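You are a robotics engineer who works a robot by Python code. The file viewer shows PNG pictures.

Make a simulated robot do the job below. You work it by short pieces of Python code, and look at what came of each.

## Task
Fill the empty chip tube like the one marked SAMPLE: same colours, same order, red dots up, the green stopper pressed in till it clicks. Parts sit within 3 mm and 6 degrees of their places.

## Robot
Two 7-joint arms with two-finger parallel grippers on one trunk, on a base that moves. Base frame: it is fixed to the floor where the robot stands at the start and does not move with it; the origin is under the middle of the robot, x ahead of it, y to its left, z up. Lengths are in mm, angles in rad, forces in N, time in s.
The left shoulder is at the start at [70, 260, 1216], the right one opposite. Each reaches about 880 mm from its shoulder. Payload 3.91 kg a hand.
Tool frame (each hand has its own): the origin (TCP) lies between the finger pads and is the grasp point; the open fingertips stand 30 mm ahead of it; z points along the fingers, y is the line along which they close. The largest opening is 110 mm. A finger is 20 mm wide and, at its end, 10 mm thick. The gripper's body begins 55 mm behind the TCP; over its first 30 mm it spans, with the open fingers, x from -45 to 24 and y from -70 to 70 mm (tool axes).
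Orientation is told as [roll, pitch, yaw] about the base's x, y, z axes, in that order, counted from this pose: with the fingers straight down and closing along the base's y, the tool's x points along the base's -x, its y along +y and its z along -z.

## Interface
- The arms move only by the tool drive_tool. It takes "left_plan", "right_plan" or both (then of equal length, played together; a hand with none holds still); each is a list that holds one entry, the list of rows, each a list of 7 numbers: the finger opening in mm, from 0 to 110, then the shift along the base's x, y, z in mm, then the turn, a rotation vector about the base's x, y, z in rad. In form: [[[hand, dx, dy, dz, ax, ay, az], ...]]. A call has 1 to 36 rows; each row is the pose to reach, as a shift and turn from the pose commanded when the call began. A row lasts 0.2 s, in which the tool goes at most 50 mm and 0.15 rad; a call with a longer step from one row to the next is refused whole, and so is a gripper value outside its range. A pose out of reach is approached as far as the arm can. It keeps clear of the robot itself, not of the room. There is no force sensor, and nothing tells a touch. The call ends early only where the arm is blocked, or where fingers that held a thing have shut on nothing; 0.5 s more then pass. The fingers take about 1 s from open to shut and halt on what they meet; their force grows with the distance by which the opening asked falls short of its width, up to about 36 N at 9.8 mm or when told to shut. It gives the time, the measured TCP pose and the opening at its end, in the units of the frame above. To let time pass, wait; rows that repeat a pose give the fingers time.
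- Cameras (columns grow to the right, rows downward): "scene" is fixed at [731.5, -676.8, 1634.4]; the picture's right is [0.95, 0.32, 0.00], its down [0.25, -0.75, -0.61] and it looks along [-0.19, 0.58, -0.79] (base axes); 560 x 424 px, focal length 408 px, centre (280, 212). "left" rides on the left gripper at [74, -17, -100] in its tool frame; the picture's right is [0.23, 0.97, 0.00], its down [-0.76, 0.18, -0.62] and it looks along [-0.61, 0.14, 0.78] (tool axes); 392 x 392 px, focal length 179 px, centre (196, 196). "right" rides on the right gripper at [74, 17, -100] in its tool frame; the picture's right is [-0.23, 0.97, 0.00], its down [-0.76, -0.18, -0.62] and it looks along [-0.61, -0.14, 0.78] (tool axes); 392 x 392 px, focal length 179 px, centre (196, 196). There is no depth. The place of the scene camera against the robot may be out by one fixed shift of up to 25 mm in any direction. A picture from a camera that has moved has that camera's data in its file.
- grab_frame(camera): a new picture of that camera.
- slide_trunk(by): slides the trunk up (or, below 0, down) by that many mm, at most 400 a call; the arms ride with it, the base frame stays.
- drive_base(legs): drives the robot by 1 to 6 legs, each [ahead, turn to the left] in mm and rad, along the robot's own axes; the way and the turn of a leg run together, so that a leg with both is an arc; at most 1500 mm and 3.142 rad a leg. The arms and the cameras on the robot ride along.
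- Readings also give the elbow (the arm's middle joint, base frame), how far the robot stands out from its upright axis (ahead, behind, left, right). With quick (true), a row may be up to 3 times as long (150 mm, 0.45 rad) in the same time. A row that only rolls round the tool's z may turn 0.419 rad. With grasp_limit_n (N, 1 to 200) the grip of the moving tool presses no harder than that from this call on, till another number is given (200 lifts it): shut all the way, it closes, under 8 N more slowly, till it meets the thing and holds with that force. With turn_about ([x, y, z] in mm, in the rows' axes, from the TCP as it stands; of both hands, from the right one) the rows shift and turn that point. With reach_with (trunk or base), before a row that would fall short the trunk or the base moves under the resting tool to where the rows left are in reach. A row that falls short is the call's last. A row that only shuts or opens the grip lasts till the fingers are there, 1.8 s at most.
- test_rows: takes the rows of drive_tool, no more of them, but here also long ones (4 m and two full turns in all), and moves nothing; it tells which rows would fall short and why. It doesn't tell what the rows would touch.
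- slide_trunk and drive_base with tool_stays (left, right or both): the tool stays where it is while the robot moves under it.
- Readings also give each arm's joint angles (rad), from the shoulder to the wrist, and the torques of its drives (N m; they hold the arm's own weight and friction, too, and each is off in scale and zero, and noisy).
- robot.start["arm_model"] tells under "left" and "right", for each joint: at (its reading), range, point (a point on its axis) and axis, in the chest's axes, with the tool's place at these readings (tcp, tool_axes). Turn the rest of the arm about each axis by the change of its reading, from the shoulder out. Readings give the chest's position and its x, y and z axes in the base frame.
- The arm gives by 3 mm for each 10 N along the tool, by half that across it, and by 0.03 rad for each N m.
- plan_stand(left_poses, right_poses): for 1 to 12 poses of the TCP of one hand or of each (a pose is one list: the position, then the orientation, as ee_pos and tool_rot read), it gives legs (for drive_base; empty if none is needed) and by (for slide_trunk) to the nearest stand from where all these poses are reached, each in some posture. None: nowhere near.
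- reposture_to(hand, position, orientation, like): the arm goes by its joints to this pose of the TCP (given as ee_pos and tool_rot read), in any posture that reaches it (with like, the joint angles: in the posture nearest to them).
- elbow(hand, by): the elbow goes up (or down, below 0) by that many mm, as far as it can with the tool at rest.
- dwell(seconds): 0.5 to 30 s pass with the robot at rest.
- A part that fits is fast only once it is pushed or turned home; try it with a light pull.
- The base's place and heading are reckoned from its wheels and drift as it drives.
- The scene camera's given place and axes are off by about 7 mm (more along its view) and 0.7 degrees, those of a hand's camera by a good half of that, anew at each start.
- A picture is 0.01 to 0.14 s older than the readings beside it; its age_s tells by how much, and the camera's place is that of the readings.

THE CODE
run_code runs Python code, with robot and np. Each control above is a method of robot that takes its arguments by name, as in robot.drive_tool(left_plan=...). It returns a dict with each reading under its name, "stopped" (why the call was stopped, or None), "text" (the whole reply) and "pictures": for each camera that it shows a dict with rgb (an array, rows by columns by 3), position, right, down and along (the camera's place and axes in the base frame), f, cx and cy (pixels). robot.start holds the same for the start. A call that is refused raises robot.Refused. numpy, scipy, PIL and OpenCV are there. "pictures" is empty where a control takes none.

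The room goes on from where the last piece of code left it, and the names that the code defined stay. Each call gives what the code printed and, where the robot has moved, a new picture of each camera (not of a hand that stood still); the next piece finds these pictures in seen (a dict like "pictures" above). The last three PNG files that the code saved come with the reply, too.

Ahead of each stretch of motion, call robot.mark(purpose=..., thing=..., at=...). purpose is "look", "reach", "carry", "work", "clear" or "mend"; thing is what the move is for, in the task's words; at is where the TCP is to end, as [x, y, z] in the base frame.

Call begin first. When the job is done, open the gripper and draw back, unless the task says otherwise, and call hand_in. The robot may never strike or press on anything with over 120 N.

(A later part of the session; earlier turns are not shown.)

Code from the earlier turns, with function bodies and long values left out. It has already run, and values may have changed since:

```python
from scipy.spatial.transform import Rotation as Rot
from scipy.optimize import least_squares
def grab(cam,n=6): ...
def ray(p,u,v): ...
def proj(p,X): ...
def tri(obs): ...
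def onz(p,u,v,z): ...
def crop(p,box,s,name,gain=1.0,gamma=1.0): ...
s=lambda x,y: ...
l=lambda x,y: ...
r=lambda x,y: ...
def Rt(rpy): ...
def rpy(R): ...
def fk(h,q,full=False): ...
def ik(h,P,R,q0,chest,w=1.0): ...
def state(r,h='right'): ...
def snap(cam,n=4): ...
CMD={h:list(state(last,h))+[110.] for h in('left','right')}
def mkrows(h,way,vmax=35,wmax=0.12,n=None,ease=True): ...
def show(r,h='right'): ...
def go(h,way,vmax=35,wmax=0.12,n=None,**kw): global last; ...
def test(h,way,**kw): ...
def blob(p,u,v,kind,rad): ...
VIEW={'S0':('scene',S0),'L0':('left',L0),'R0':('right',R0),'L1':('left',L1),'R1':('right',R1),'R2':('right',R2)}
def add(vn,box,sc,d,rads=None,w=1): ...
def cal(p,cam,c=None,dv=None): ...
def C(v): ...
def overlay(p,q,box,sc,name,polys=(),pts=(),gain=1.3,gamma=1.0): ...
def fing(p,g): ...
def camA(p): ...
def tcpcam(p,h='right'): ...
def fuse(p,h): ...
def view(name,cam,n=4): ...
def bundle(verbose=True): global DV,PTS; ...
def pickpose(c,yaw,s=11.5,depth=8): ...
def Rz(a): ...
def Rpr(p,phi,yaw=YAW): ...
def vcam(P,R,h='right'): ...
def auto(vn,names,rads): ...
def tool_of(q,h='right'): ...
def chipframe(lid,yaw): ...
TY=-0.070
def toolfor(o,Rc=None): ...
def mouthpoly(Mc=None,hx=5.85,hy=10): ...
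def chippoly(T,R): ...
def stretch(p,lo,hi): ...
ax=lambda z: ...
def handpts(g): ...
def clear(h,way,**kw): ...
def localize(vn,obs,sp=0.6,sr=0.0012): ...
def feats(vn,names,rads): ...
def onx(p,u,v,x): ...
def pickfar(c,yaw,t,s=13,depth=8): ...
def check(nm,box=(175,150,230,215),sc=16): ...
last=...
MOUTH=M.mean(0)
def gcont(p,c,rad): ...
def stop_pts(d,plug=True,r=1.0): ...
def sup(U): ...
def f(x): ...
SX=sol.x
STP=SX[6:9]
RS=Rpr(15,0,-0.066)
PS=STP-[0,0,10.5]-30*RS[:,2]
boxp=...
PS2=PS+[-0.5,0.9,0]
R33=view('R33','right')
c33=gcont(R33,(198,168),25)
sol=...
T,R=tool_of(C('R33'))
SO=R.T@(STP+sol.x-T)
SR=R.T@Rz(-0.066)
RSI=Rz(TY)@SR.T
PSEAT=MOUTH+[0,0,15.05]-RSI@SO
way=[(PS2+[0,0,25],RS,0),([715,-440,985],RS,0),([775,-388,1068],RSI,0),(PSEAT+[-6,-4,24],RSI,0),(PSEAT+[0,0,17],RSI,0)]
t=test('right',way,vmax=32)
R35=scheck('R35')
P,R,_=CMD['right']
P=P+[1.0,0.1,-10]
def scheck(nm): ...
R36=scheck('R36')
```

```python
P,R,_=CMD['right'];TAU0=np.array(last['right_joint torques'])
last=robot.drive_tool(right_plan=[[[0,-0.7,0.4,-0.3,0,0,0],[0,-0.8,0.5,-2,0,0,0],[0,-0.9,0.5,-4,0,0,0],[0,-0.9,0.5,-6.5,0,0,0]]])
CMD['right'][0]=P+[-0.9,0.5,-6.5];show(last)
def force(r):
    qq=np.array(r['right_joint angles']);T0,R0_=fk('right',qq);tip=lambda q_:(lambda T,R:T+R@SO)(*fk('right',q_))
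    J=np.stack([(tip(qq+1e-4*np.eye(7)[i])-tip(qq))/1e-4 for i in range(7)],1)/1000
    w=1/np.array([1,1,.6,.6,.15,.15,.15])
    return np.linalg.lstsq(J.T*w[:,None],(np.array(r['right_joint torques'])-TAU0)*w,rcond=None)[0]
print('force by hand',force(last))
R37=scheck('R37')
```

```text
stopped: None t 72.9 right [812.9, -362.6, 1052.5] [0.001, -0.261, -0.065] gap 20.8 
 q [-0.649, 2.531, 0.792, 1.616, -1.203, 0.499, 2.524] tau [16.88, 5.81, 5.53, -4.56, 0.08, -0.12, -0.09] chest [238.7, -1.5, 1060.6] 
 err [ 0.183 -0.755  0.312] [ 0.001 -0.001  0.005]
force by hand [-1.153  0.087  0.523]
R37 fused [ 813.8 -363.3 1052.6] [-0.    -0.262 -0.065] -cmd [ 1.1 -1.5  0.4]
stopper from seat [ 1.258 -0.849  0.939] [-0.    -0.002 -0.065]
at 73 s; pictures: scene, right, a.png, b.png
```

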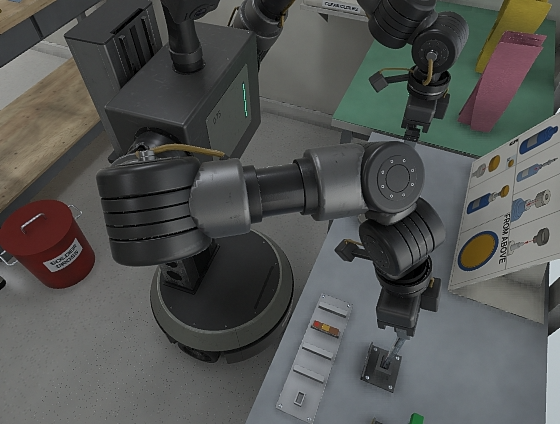

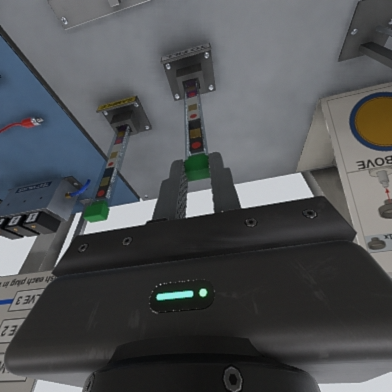

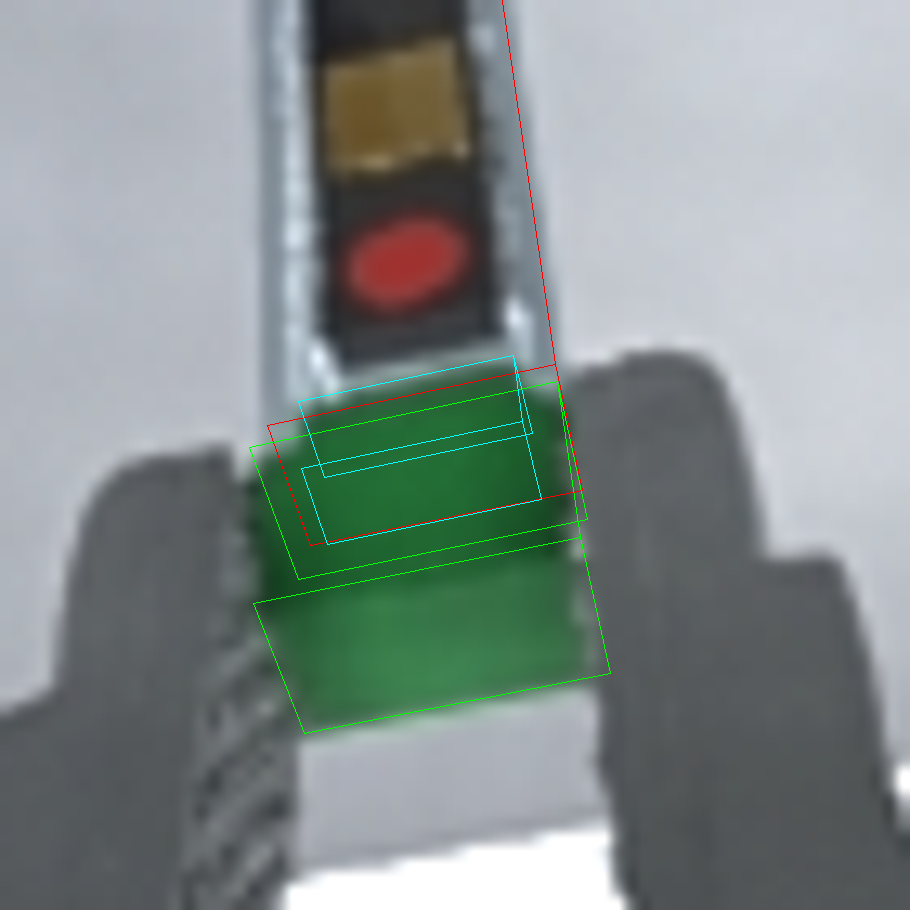

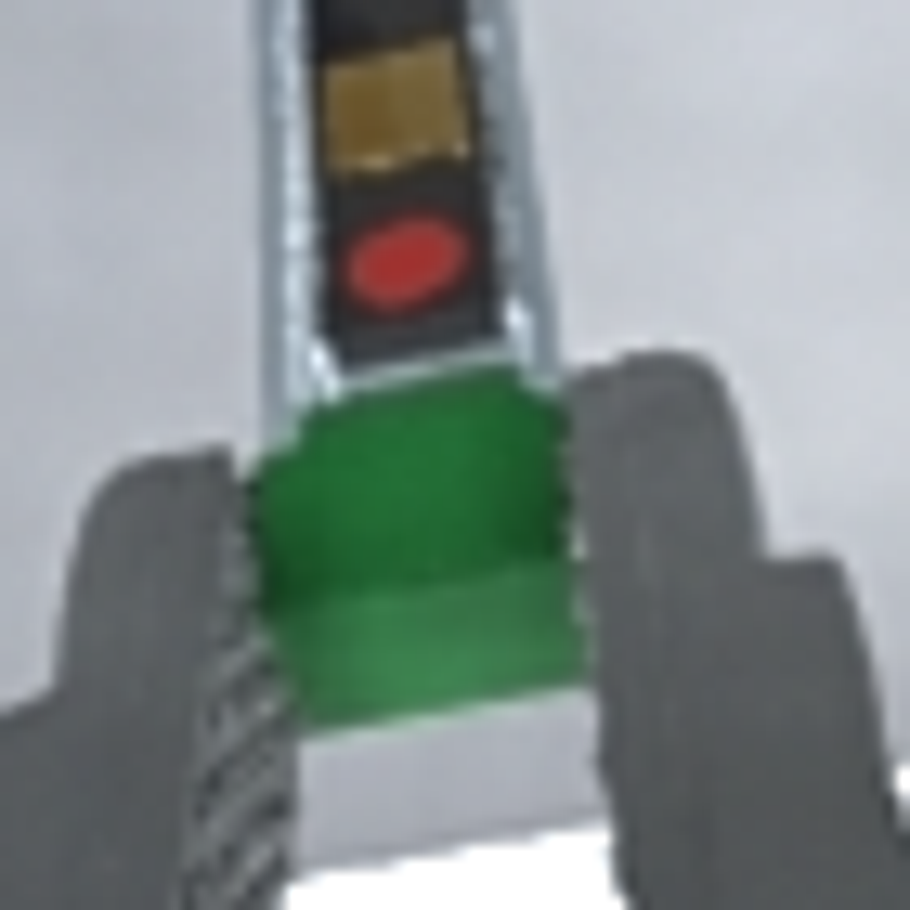

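```python
P,R,_=CMD['right'];PFREE=P.copy();TAU0=(TAU0+np.array(last['right_joint torques']))/2
robot.mark(purpose="work",thing="green stopper",at=list(PSEAT))
go('right',[(P+[-0.2,0.4,-7.5],R,0)],vmax=2)
print('force by hand',force(last))
R38=scheck('R38')
def kd_(p): return np.array(blob(p,196.3,145.8,'red',7))
print(kd_(R37),kd_(R38))
```

```text
stopped: None t 74.4 right [811.6, -360.1, 1052.9] [-0.003, -0.268, -0.064] gap 20.8 
 q [-0.649, 2.527, 0.796, 1.635, -1.199, 0.483, 2.538] tau [10.07, 6.12, 2.95, -2.69, -0.07, 0.5, -0.1] chest [236.9, 0.8, 1061.2] 
 err [-0.917  1.345  8.212] [-0.003 -0.008  0.005]
force by hand [  0.403   1.08  -12.028]
R38 fused [ 811.8 -360.9 1052.9] [-0.003 -0.269 -0.064] -cmd [-0.7  0.6  8.2]
stopper from seat [-0.605  1.553  1.297] [-0.003 -0.009 -0.065]
[196.255 145.19 ] [195.999 146.035]
at 74 s; pictures: scene, a.png, b.png
```

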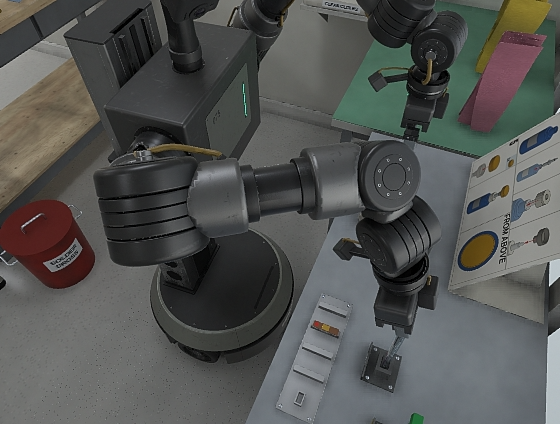

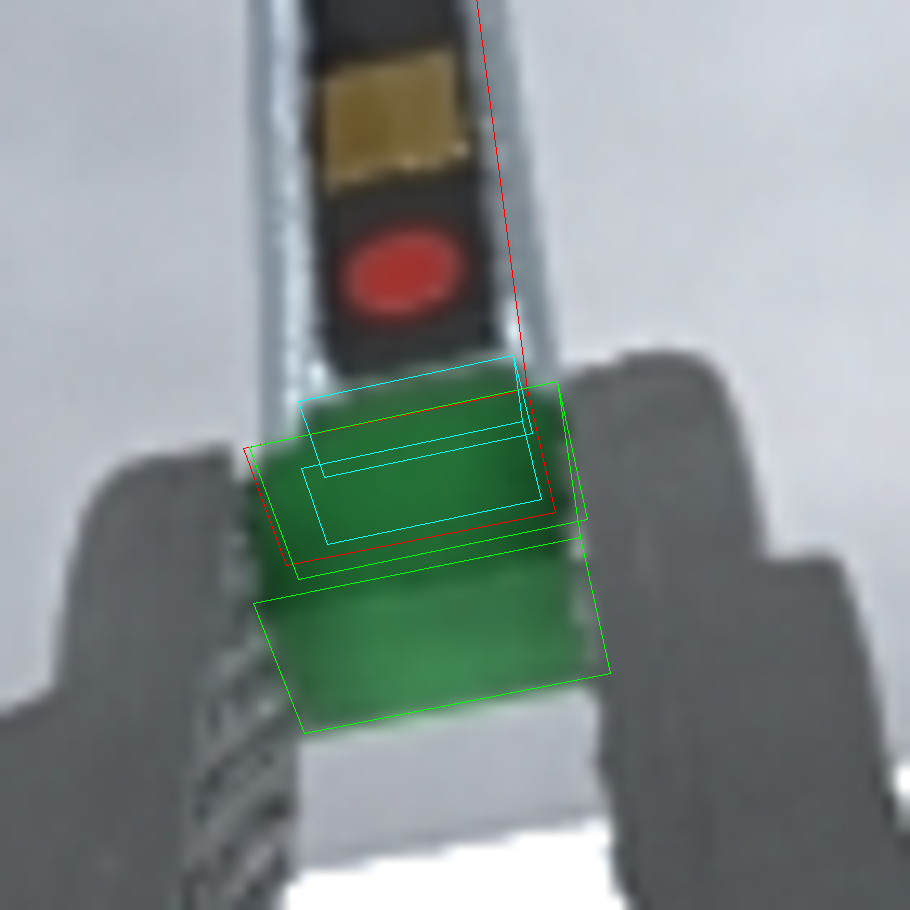

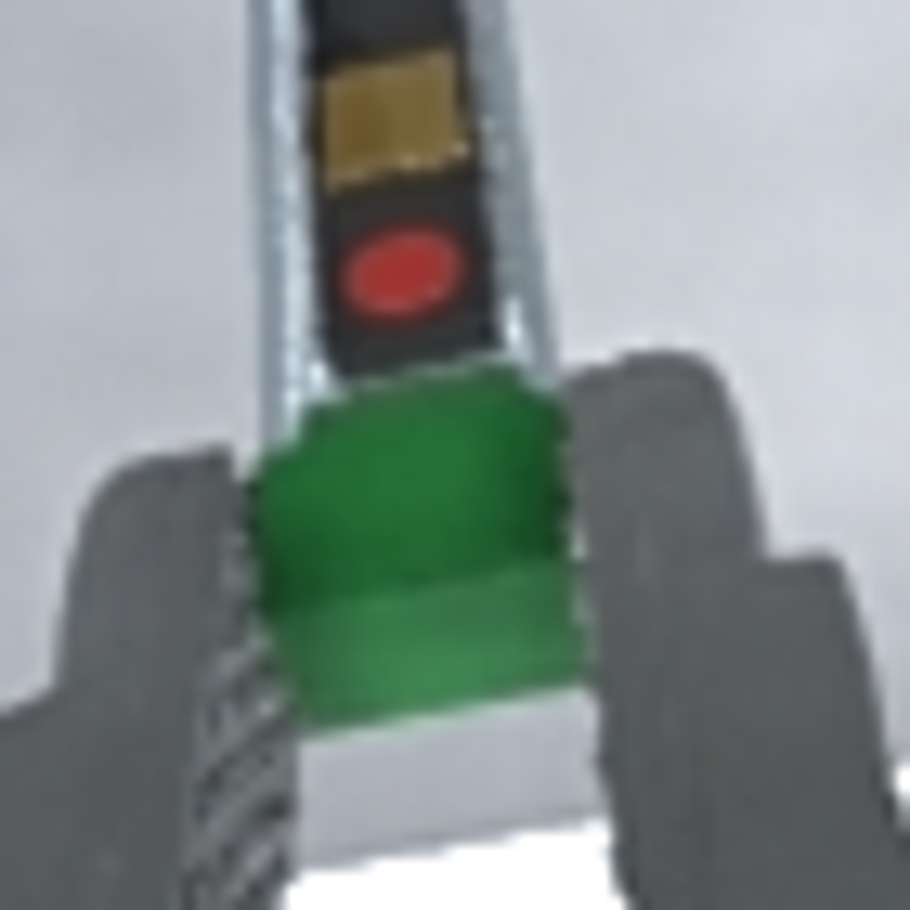

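```python
P,R,_=CMD['right']
go('right',[(P+[0.5,0,-6.5],R,0)],vmax=2.5)
print('force by hand',force(last))
R39=scheck('R39')
print(kd_(R37),kd_(R38),kd_(R39))
for p in(R35,R38,R39): print(sup(gcont(p,(198,168),25))[[0,14,31,45]])
```

```text
stopped: None t 75.3 right [811.3, -359.8, 1052.8] [-0.004, -0.273, -0.065] gap 20.8 
 q [-0.651, 2.525, 0.796, 1.637, -1.196, 0.478, 2.539] tau [4.19, 4.12, 0.64, -0.36, -0.2, 0.82, -0.11] chest [236.4, 0.6, 1060.7] 
 err [-1.717  1.645 14.612] [-0.005 -0.013  0.004]
force by hand [  2.163   1.375 -23.626]
R39 fused [ 810.5 -360.8 1052.3] [-0.004 -0.274 -0.064] -cmd [-2.5  0.7 14.1]
stopper from seat [-1.842  1.618  0.701] [-0.004 -0.014 -0.066]
[196.255 145.19 ] [195.999 146.035] [196.061 146.191]
[ 210.062  211.37  -177.623 -192.61 ]
[ 210.062  211.226 -177.644 -192.177]
[ 210.188  211.264 -177.69  -192.239]
at 75 s; pictures: scene, a.png, b.png
```

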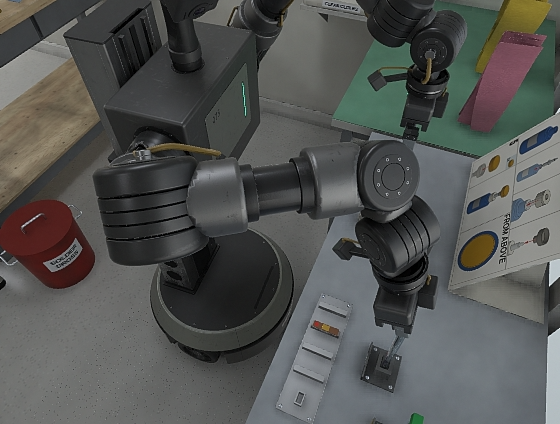

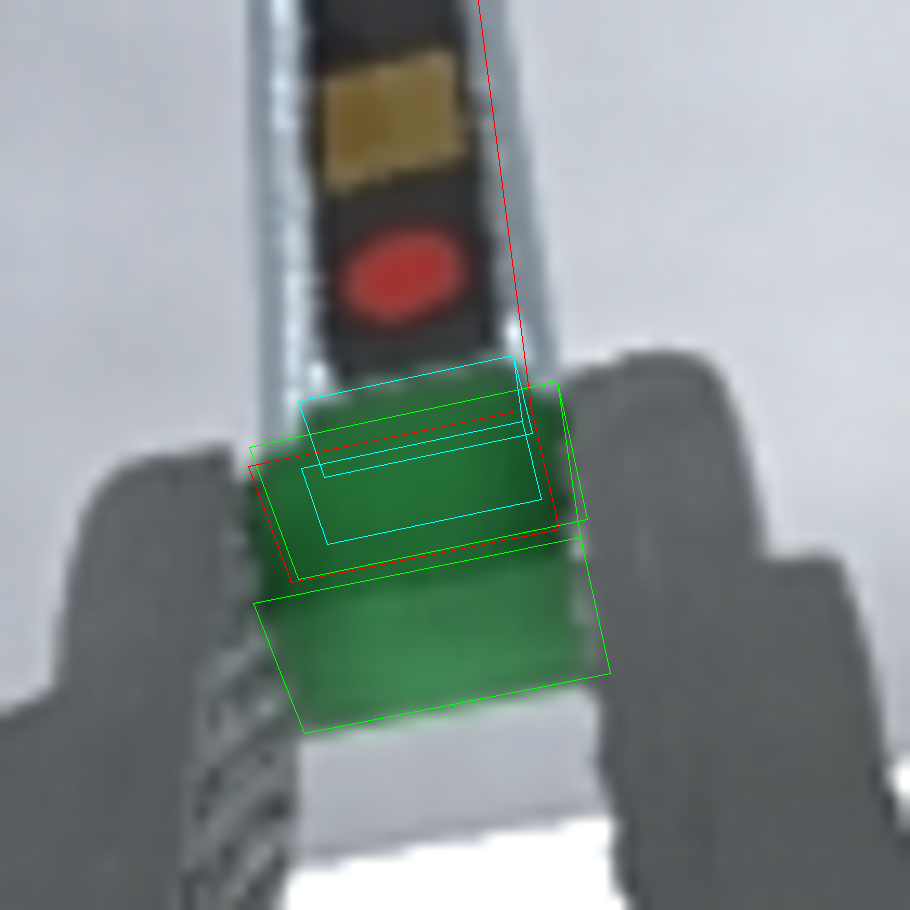

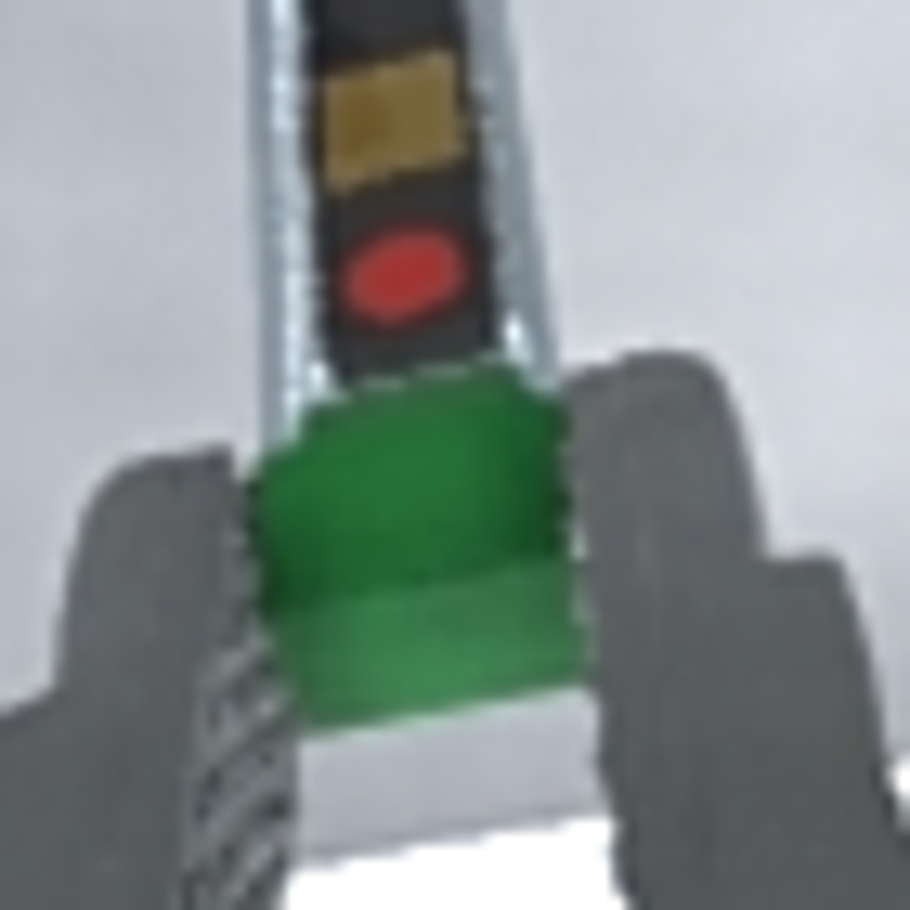

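```python
go('right',[(PFREE+[-0.2,0.4,2.5],R,0)],vmax=5)
print('force by hand',force(last))
R40=scheck('R40')
print(kd_(R37),kd_(R39),kd_(R40))
for p in(R35,R39,R40): print(sup(gcont(p,(198,168),25))[[0,14,31,45]])
```

```text
stopped: None t 76.8 right [812.0, -361.9, 1056.5] [-0.004, -0.262, -0.067] gap 20.8 
 q [-0.642, 2.536, 0.791, 1.62, -1.204, 0.504, 2.527] tau [17.61, 6.7, 5.9, -5.05, 0.22, -0.12, -0.08] chest [238.8, -1.0, 1061.1] 
 err [-0.517 -0.455  1.812] [-0.004 -0.002  0.002]
force by hand [-0.601  0.455  1.828]
R40 fused [ 812.5 -361.9 1056. ] [-0.003 -0.262 -0.065] -cmd [-0.1 -0.5  1.4]
stopper from seat [-0.107  0.483  4.376] [-0.003 -0.002 -0.067]
[196.255 145.19 ] [196.061 146.191] [196.089 146.415]
[ 210.062  211.37  -177.623 -192.61 ]
[ 210.188  211.264 -177.69  -192.239]
[ 210.062  211.226 -177.519 -192.162]
at 77 s; pictures: scene, right, a.png, b.png
```

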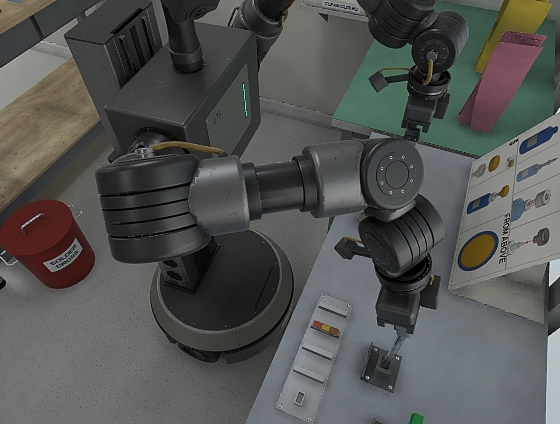

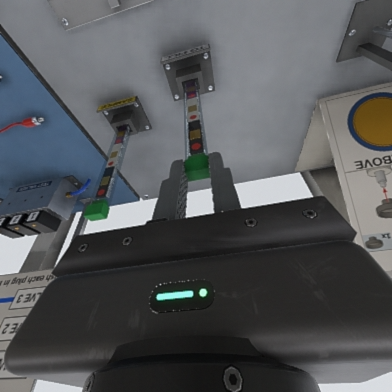

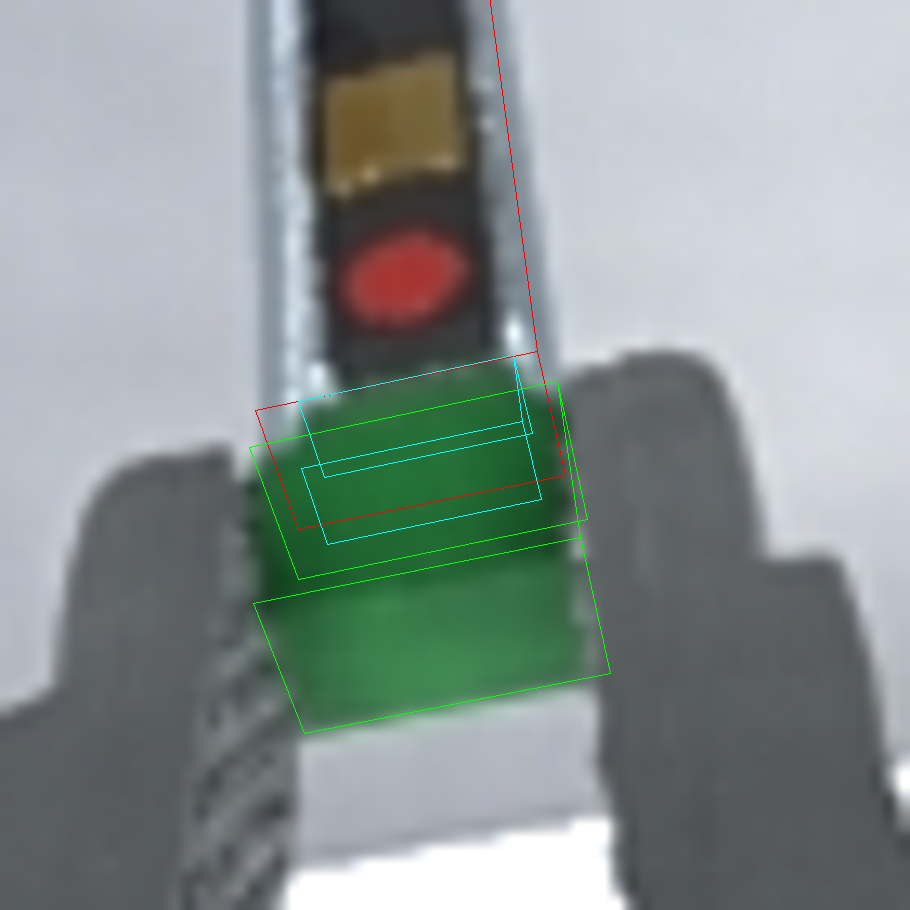

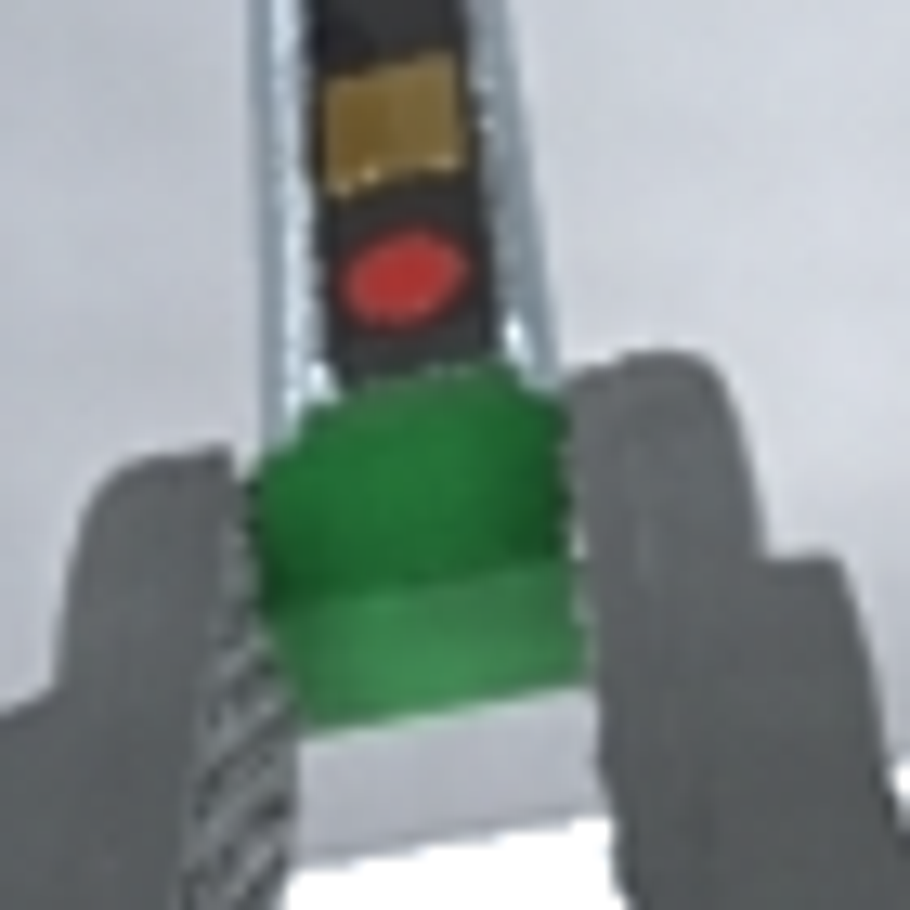

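```python
def sd_(p): return np.array(blob(p,*proj(cal(p,'right'),PTS['vkdot']),'red',6))
print('sample dot',[sd_(p).round(2) for p in(R36,R37,R38,R39,R40)])
go('right',[(PFREE+[-0.2,0.3,-2.8],R,0)],vmax=3)
print('force by hand',force(last))
R41=scheck('R41');print(kd_(R41),sd_(R41))
```

```text
sample dot [array([102.07, 189.23]), array([101.15, 193.25]), array([100.86, 194.84]), array([100.7 , 194.71]), array([101.35, 192.3 ])]
stopped: None t 77.9 right [812.2, -361.6, 1051.9] [-0.002, -0.263, -0.067] gap 20.8 
 q [-0.648, 2.531, 0.789, 1.625, -1.197, 0.496, 2.531] tau [15.18, 6.13, 4.93, -3.67, -0.01, -0.04, -0.04] chest [238.4, -0.7, 1061.2] 
 err [-0.317 -0.055  2.512] [-0.002 -0.003  0.002]
force by hand [-0.278  0.107 -2.983]
R41 fused [ 812.4 -362.2 1052.1] [-0.001 -0.263 -0.066] -cmd [-0.1 -0.7  2.7]
stopper from seat [-0.102  0.231  0.458] [-0.001 -0.003 -0.067]
[196.048 146.358] [100.716 194.557]
at 78 s; pictures: scene, right, a.png, b.png
```

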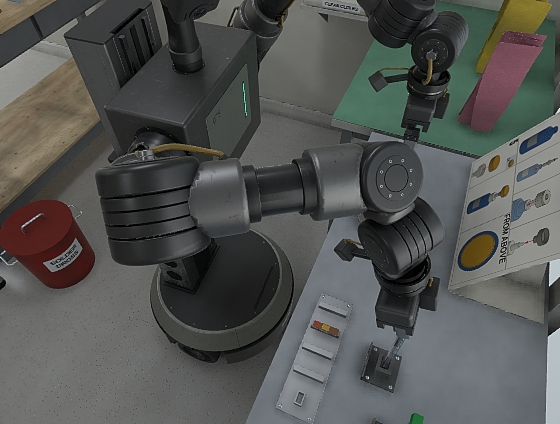

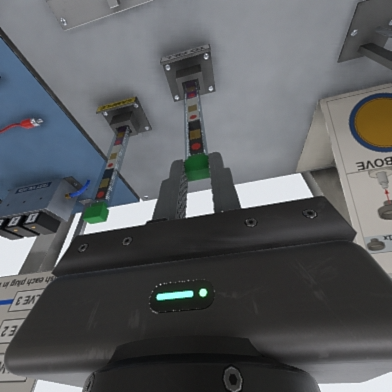

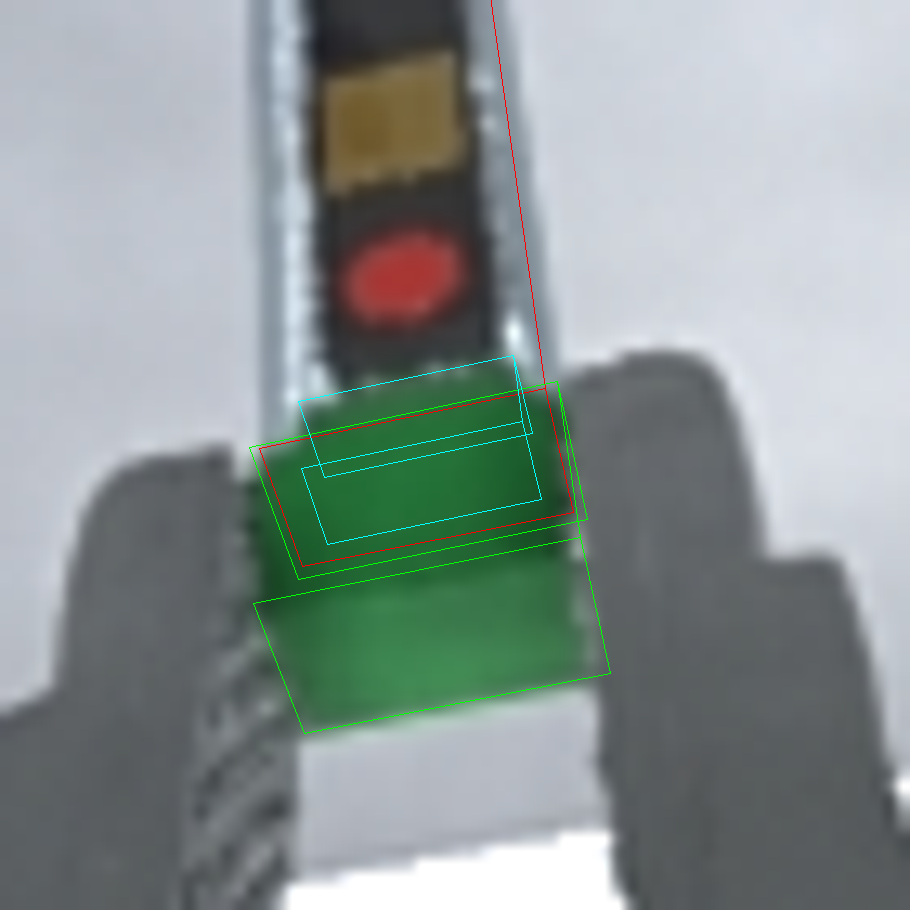

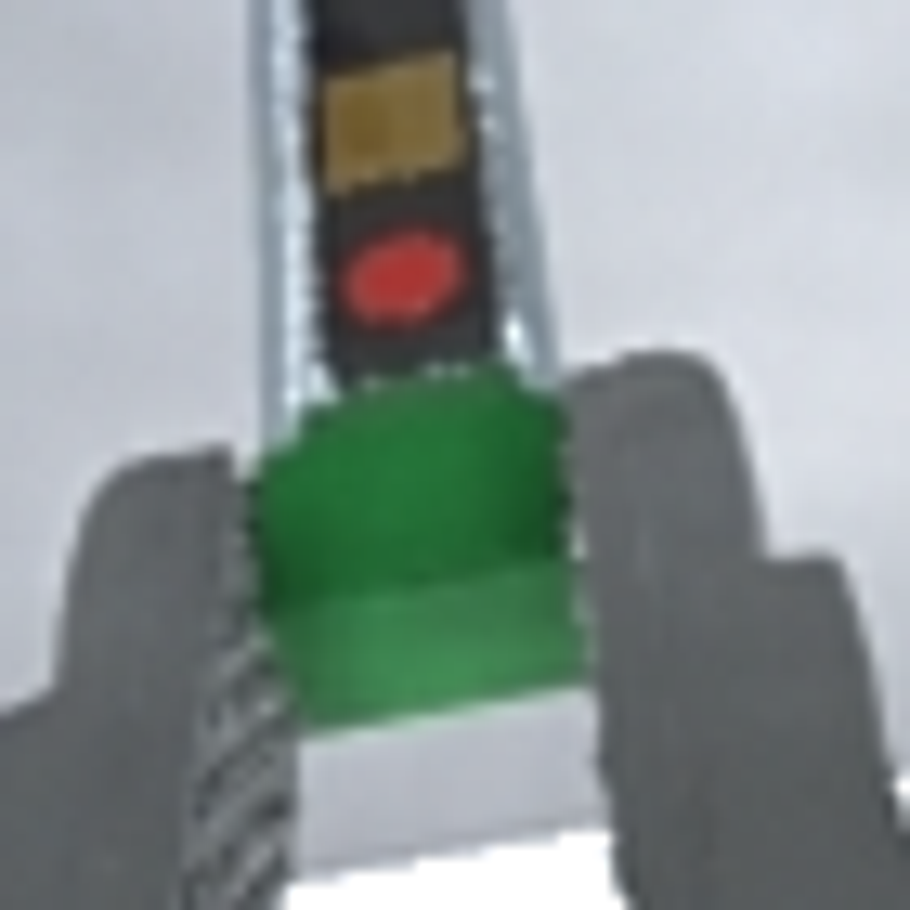

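```python
P,R,_=CMD['right'];PE=P+[-85,0,55]
robot.mark(purpose="clear",thing="green stopper",at=list(PE))
go('right',[(P,R,42)])
way=[(P+[-18,0,22],R,70),(PE,Rpr(22,0,-0.07),110)]
t=test('right',way,vmax=28)
if 'short' not in t['text']:
    go('right',way,vmax=28)
    R42=view('R42','right');S42=snap('scene');q=cal(R42,'right')
    crop(R42,(90,60,250,225),6,'a.png',gain=1.6).rotate(180).save('a.png')
    crop(S42,(260,274,460,424),5,'b.png',gain=1.4)
    for nm,z in(('black',998.5),('white',946),('purple',893.5)):
        a=np.array([MOUTH[0]-3.2,MOUTH[1],z]);b=np.array([849.1,-495.1,z])
        qq=cal(R41,'right')
        print(nm,'ours',onx(qq,*blob(R41,*proj(qq,a),'red',5),a[0]).round(1),'sample',onx(qq,*blob(R41,*proj(qq,b),'red',4.5),b[0]).round(1))
    cs={'R42':gcont(R42,proj(q,MOUTH+[0,0,6]),20),'S':gcont(S42,proj(C('S0'),MOUTH+[0,0,6]),16)}
    sol=least_squares(lambda x:np.concatenate([sup(proj(qc,x+stop_pts(SX[:6])@Rz(TY).T))-sup(cs[k]) for k,qc in(('R42',q),('S',C('S0')))]),MOUTH+[0,0,15]);print('stopper top',sol.x,'mouth',MOUTH,'sample top z',SX[12])
```

```text
stopped: None t 78.6 right [812.1, -361.4, 1052.1] [-0.002, -0.262, -0.067] gap 41.9 
 q [-0.649, 2.529, 0.791, 1.63, -1.196, 0.492, 2.534] tau [17.41, 6.22, 5.66, -4.98, 0.15, -0.22, -0.09] chest [238.6, -0.9, 1061.1] 
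 err [-0.417  0.145  2.712] [-0.002 -0.002  0.002]
5 rows: every row is in reach
stopped: None t 80.0 right [725.6, -361.8, 1105.0] [0.002, -0.383, -0.071] gap 109.6 
 q [-0.393, 2.377, 0.867, 1.962, -1.292, 0.45, 2.697] tau [11.28, 9.2, 5.37, -5.13, 0.17, -0.27, -0.14] chest [237.4, -0.5, 1060.8] 
 err [-1.917 -0.255  0.612] [ 0.002  0.001 -0.   ]
R42 fused [ 726.  -362.5 1105. ] [ 0.003 -0.384 -0.071] -cmd [-1.5 -0.9  0.6]
black ours [ 818.3 -362.1  998.5] sample [ 849.1 -494.5  998.7]
white ours [ 818.3 -362.4  945.7] sample [ 849.1 -494.3  946.8]
purple ours [ 818.3 -361.8  891.9] sample [ 849.1 -494.3  894. ]
stopper top [ 821.835 -361.664 1030.969] mouth [ 821.476 -362.962 1016.707] sample top z 1031.7882267267707
at 80 s; pictures: scene, right, a.png, b.png
```

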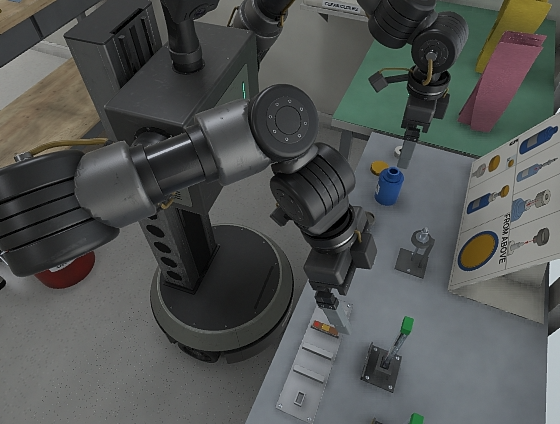

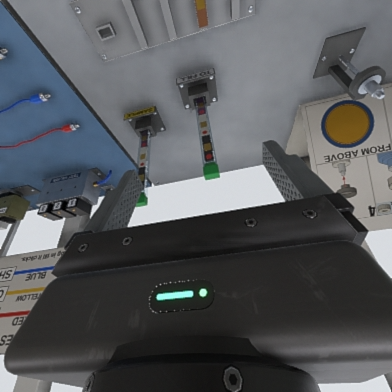

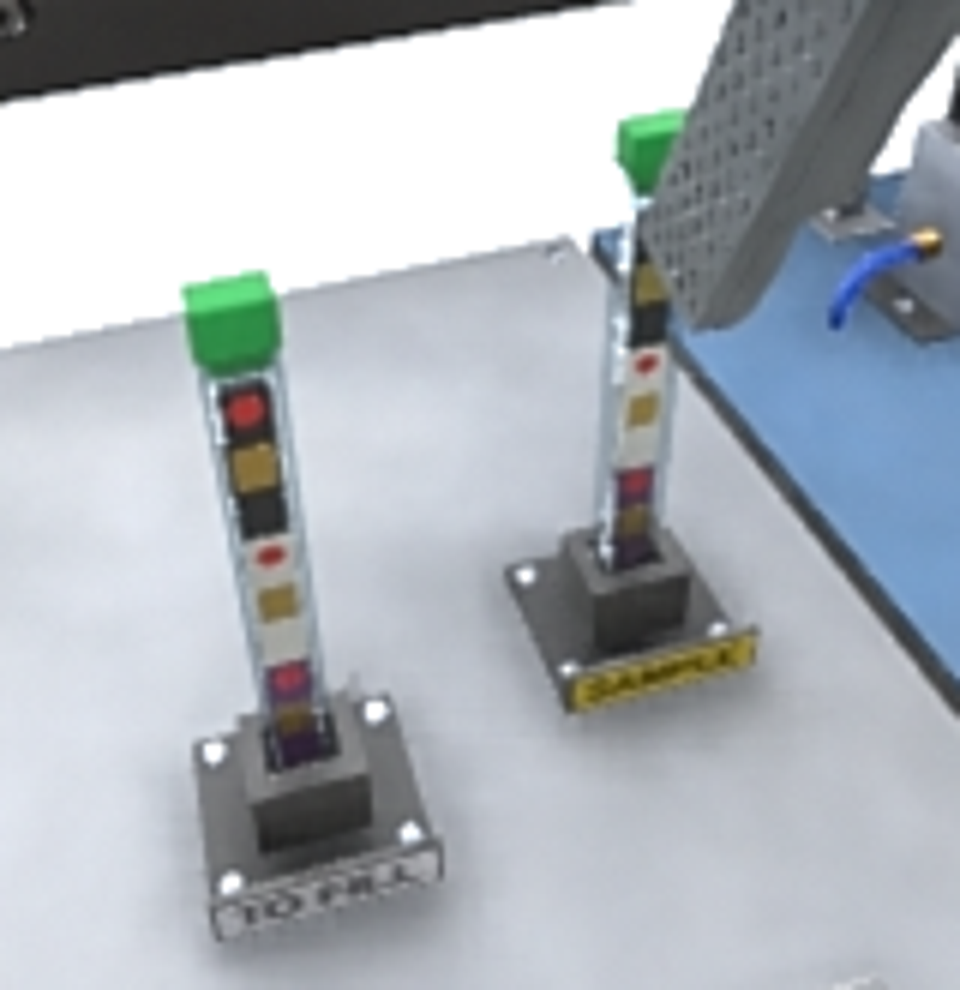

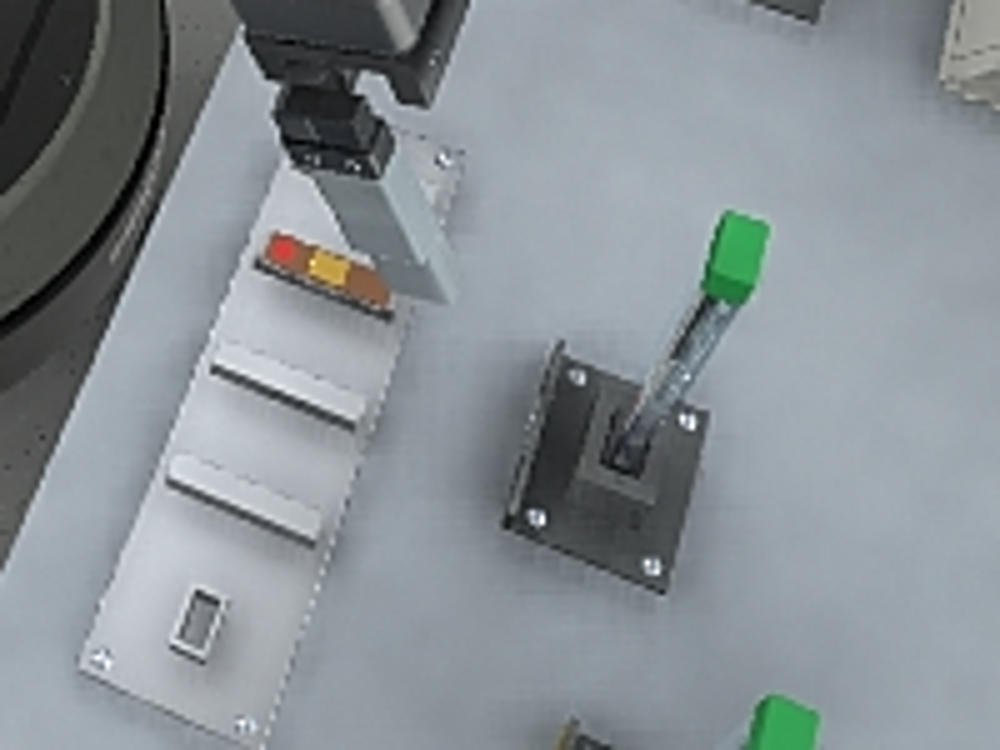

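Request:
hand_in()

```text
Handed in.
```

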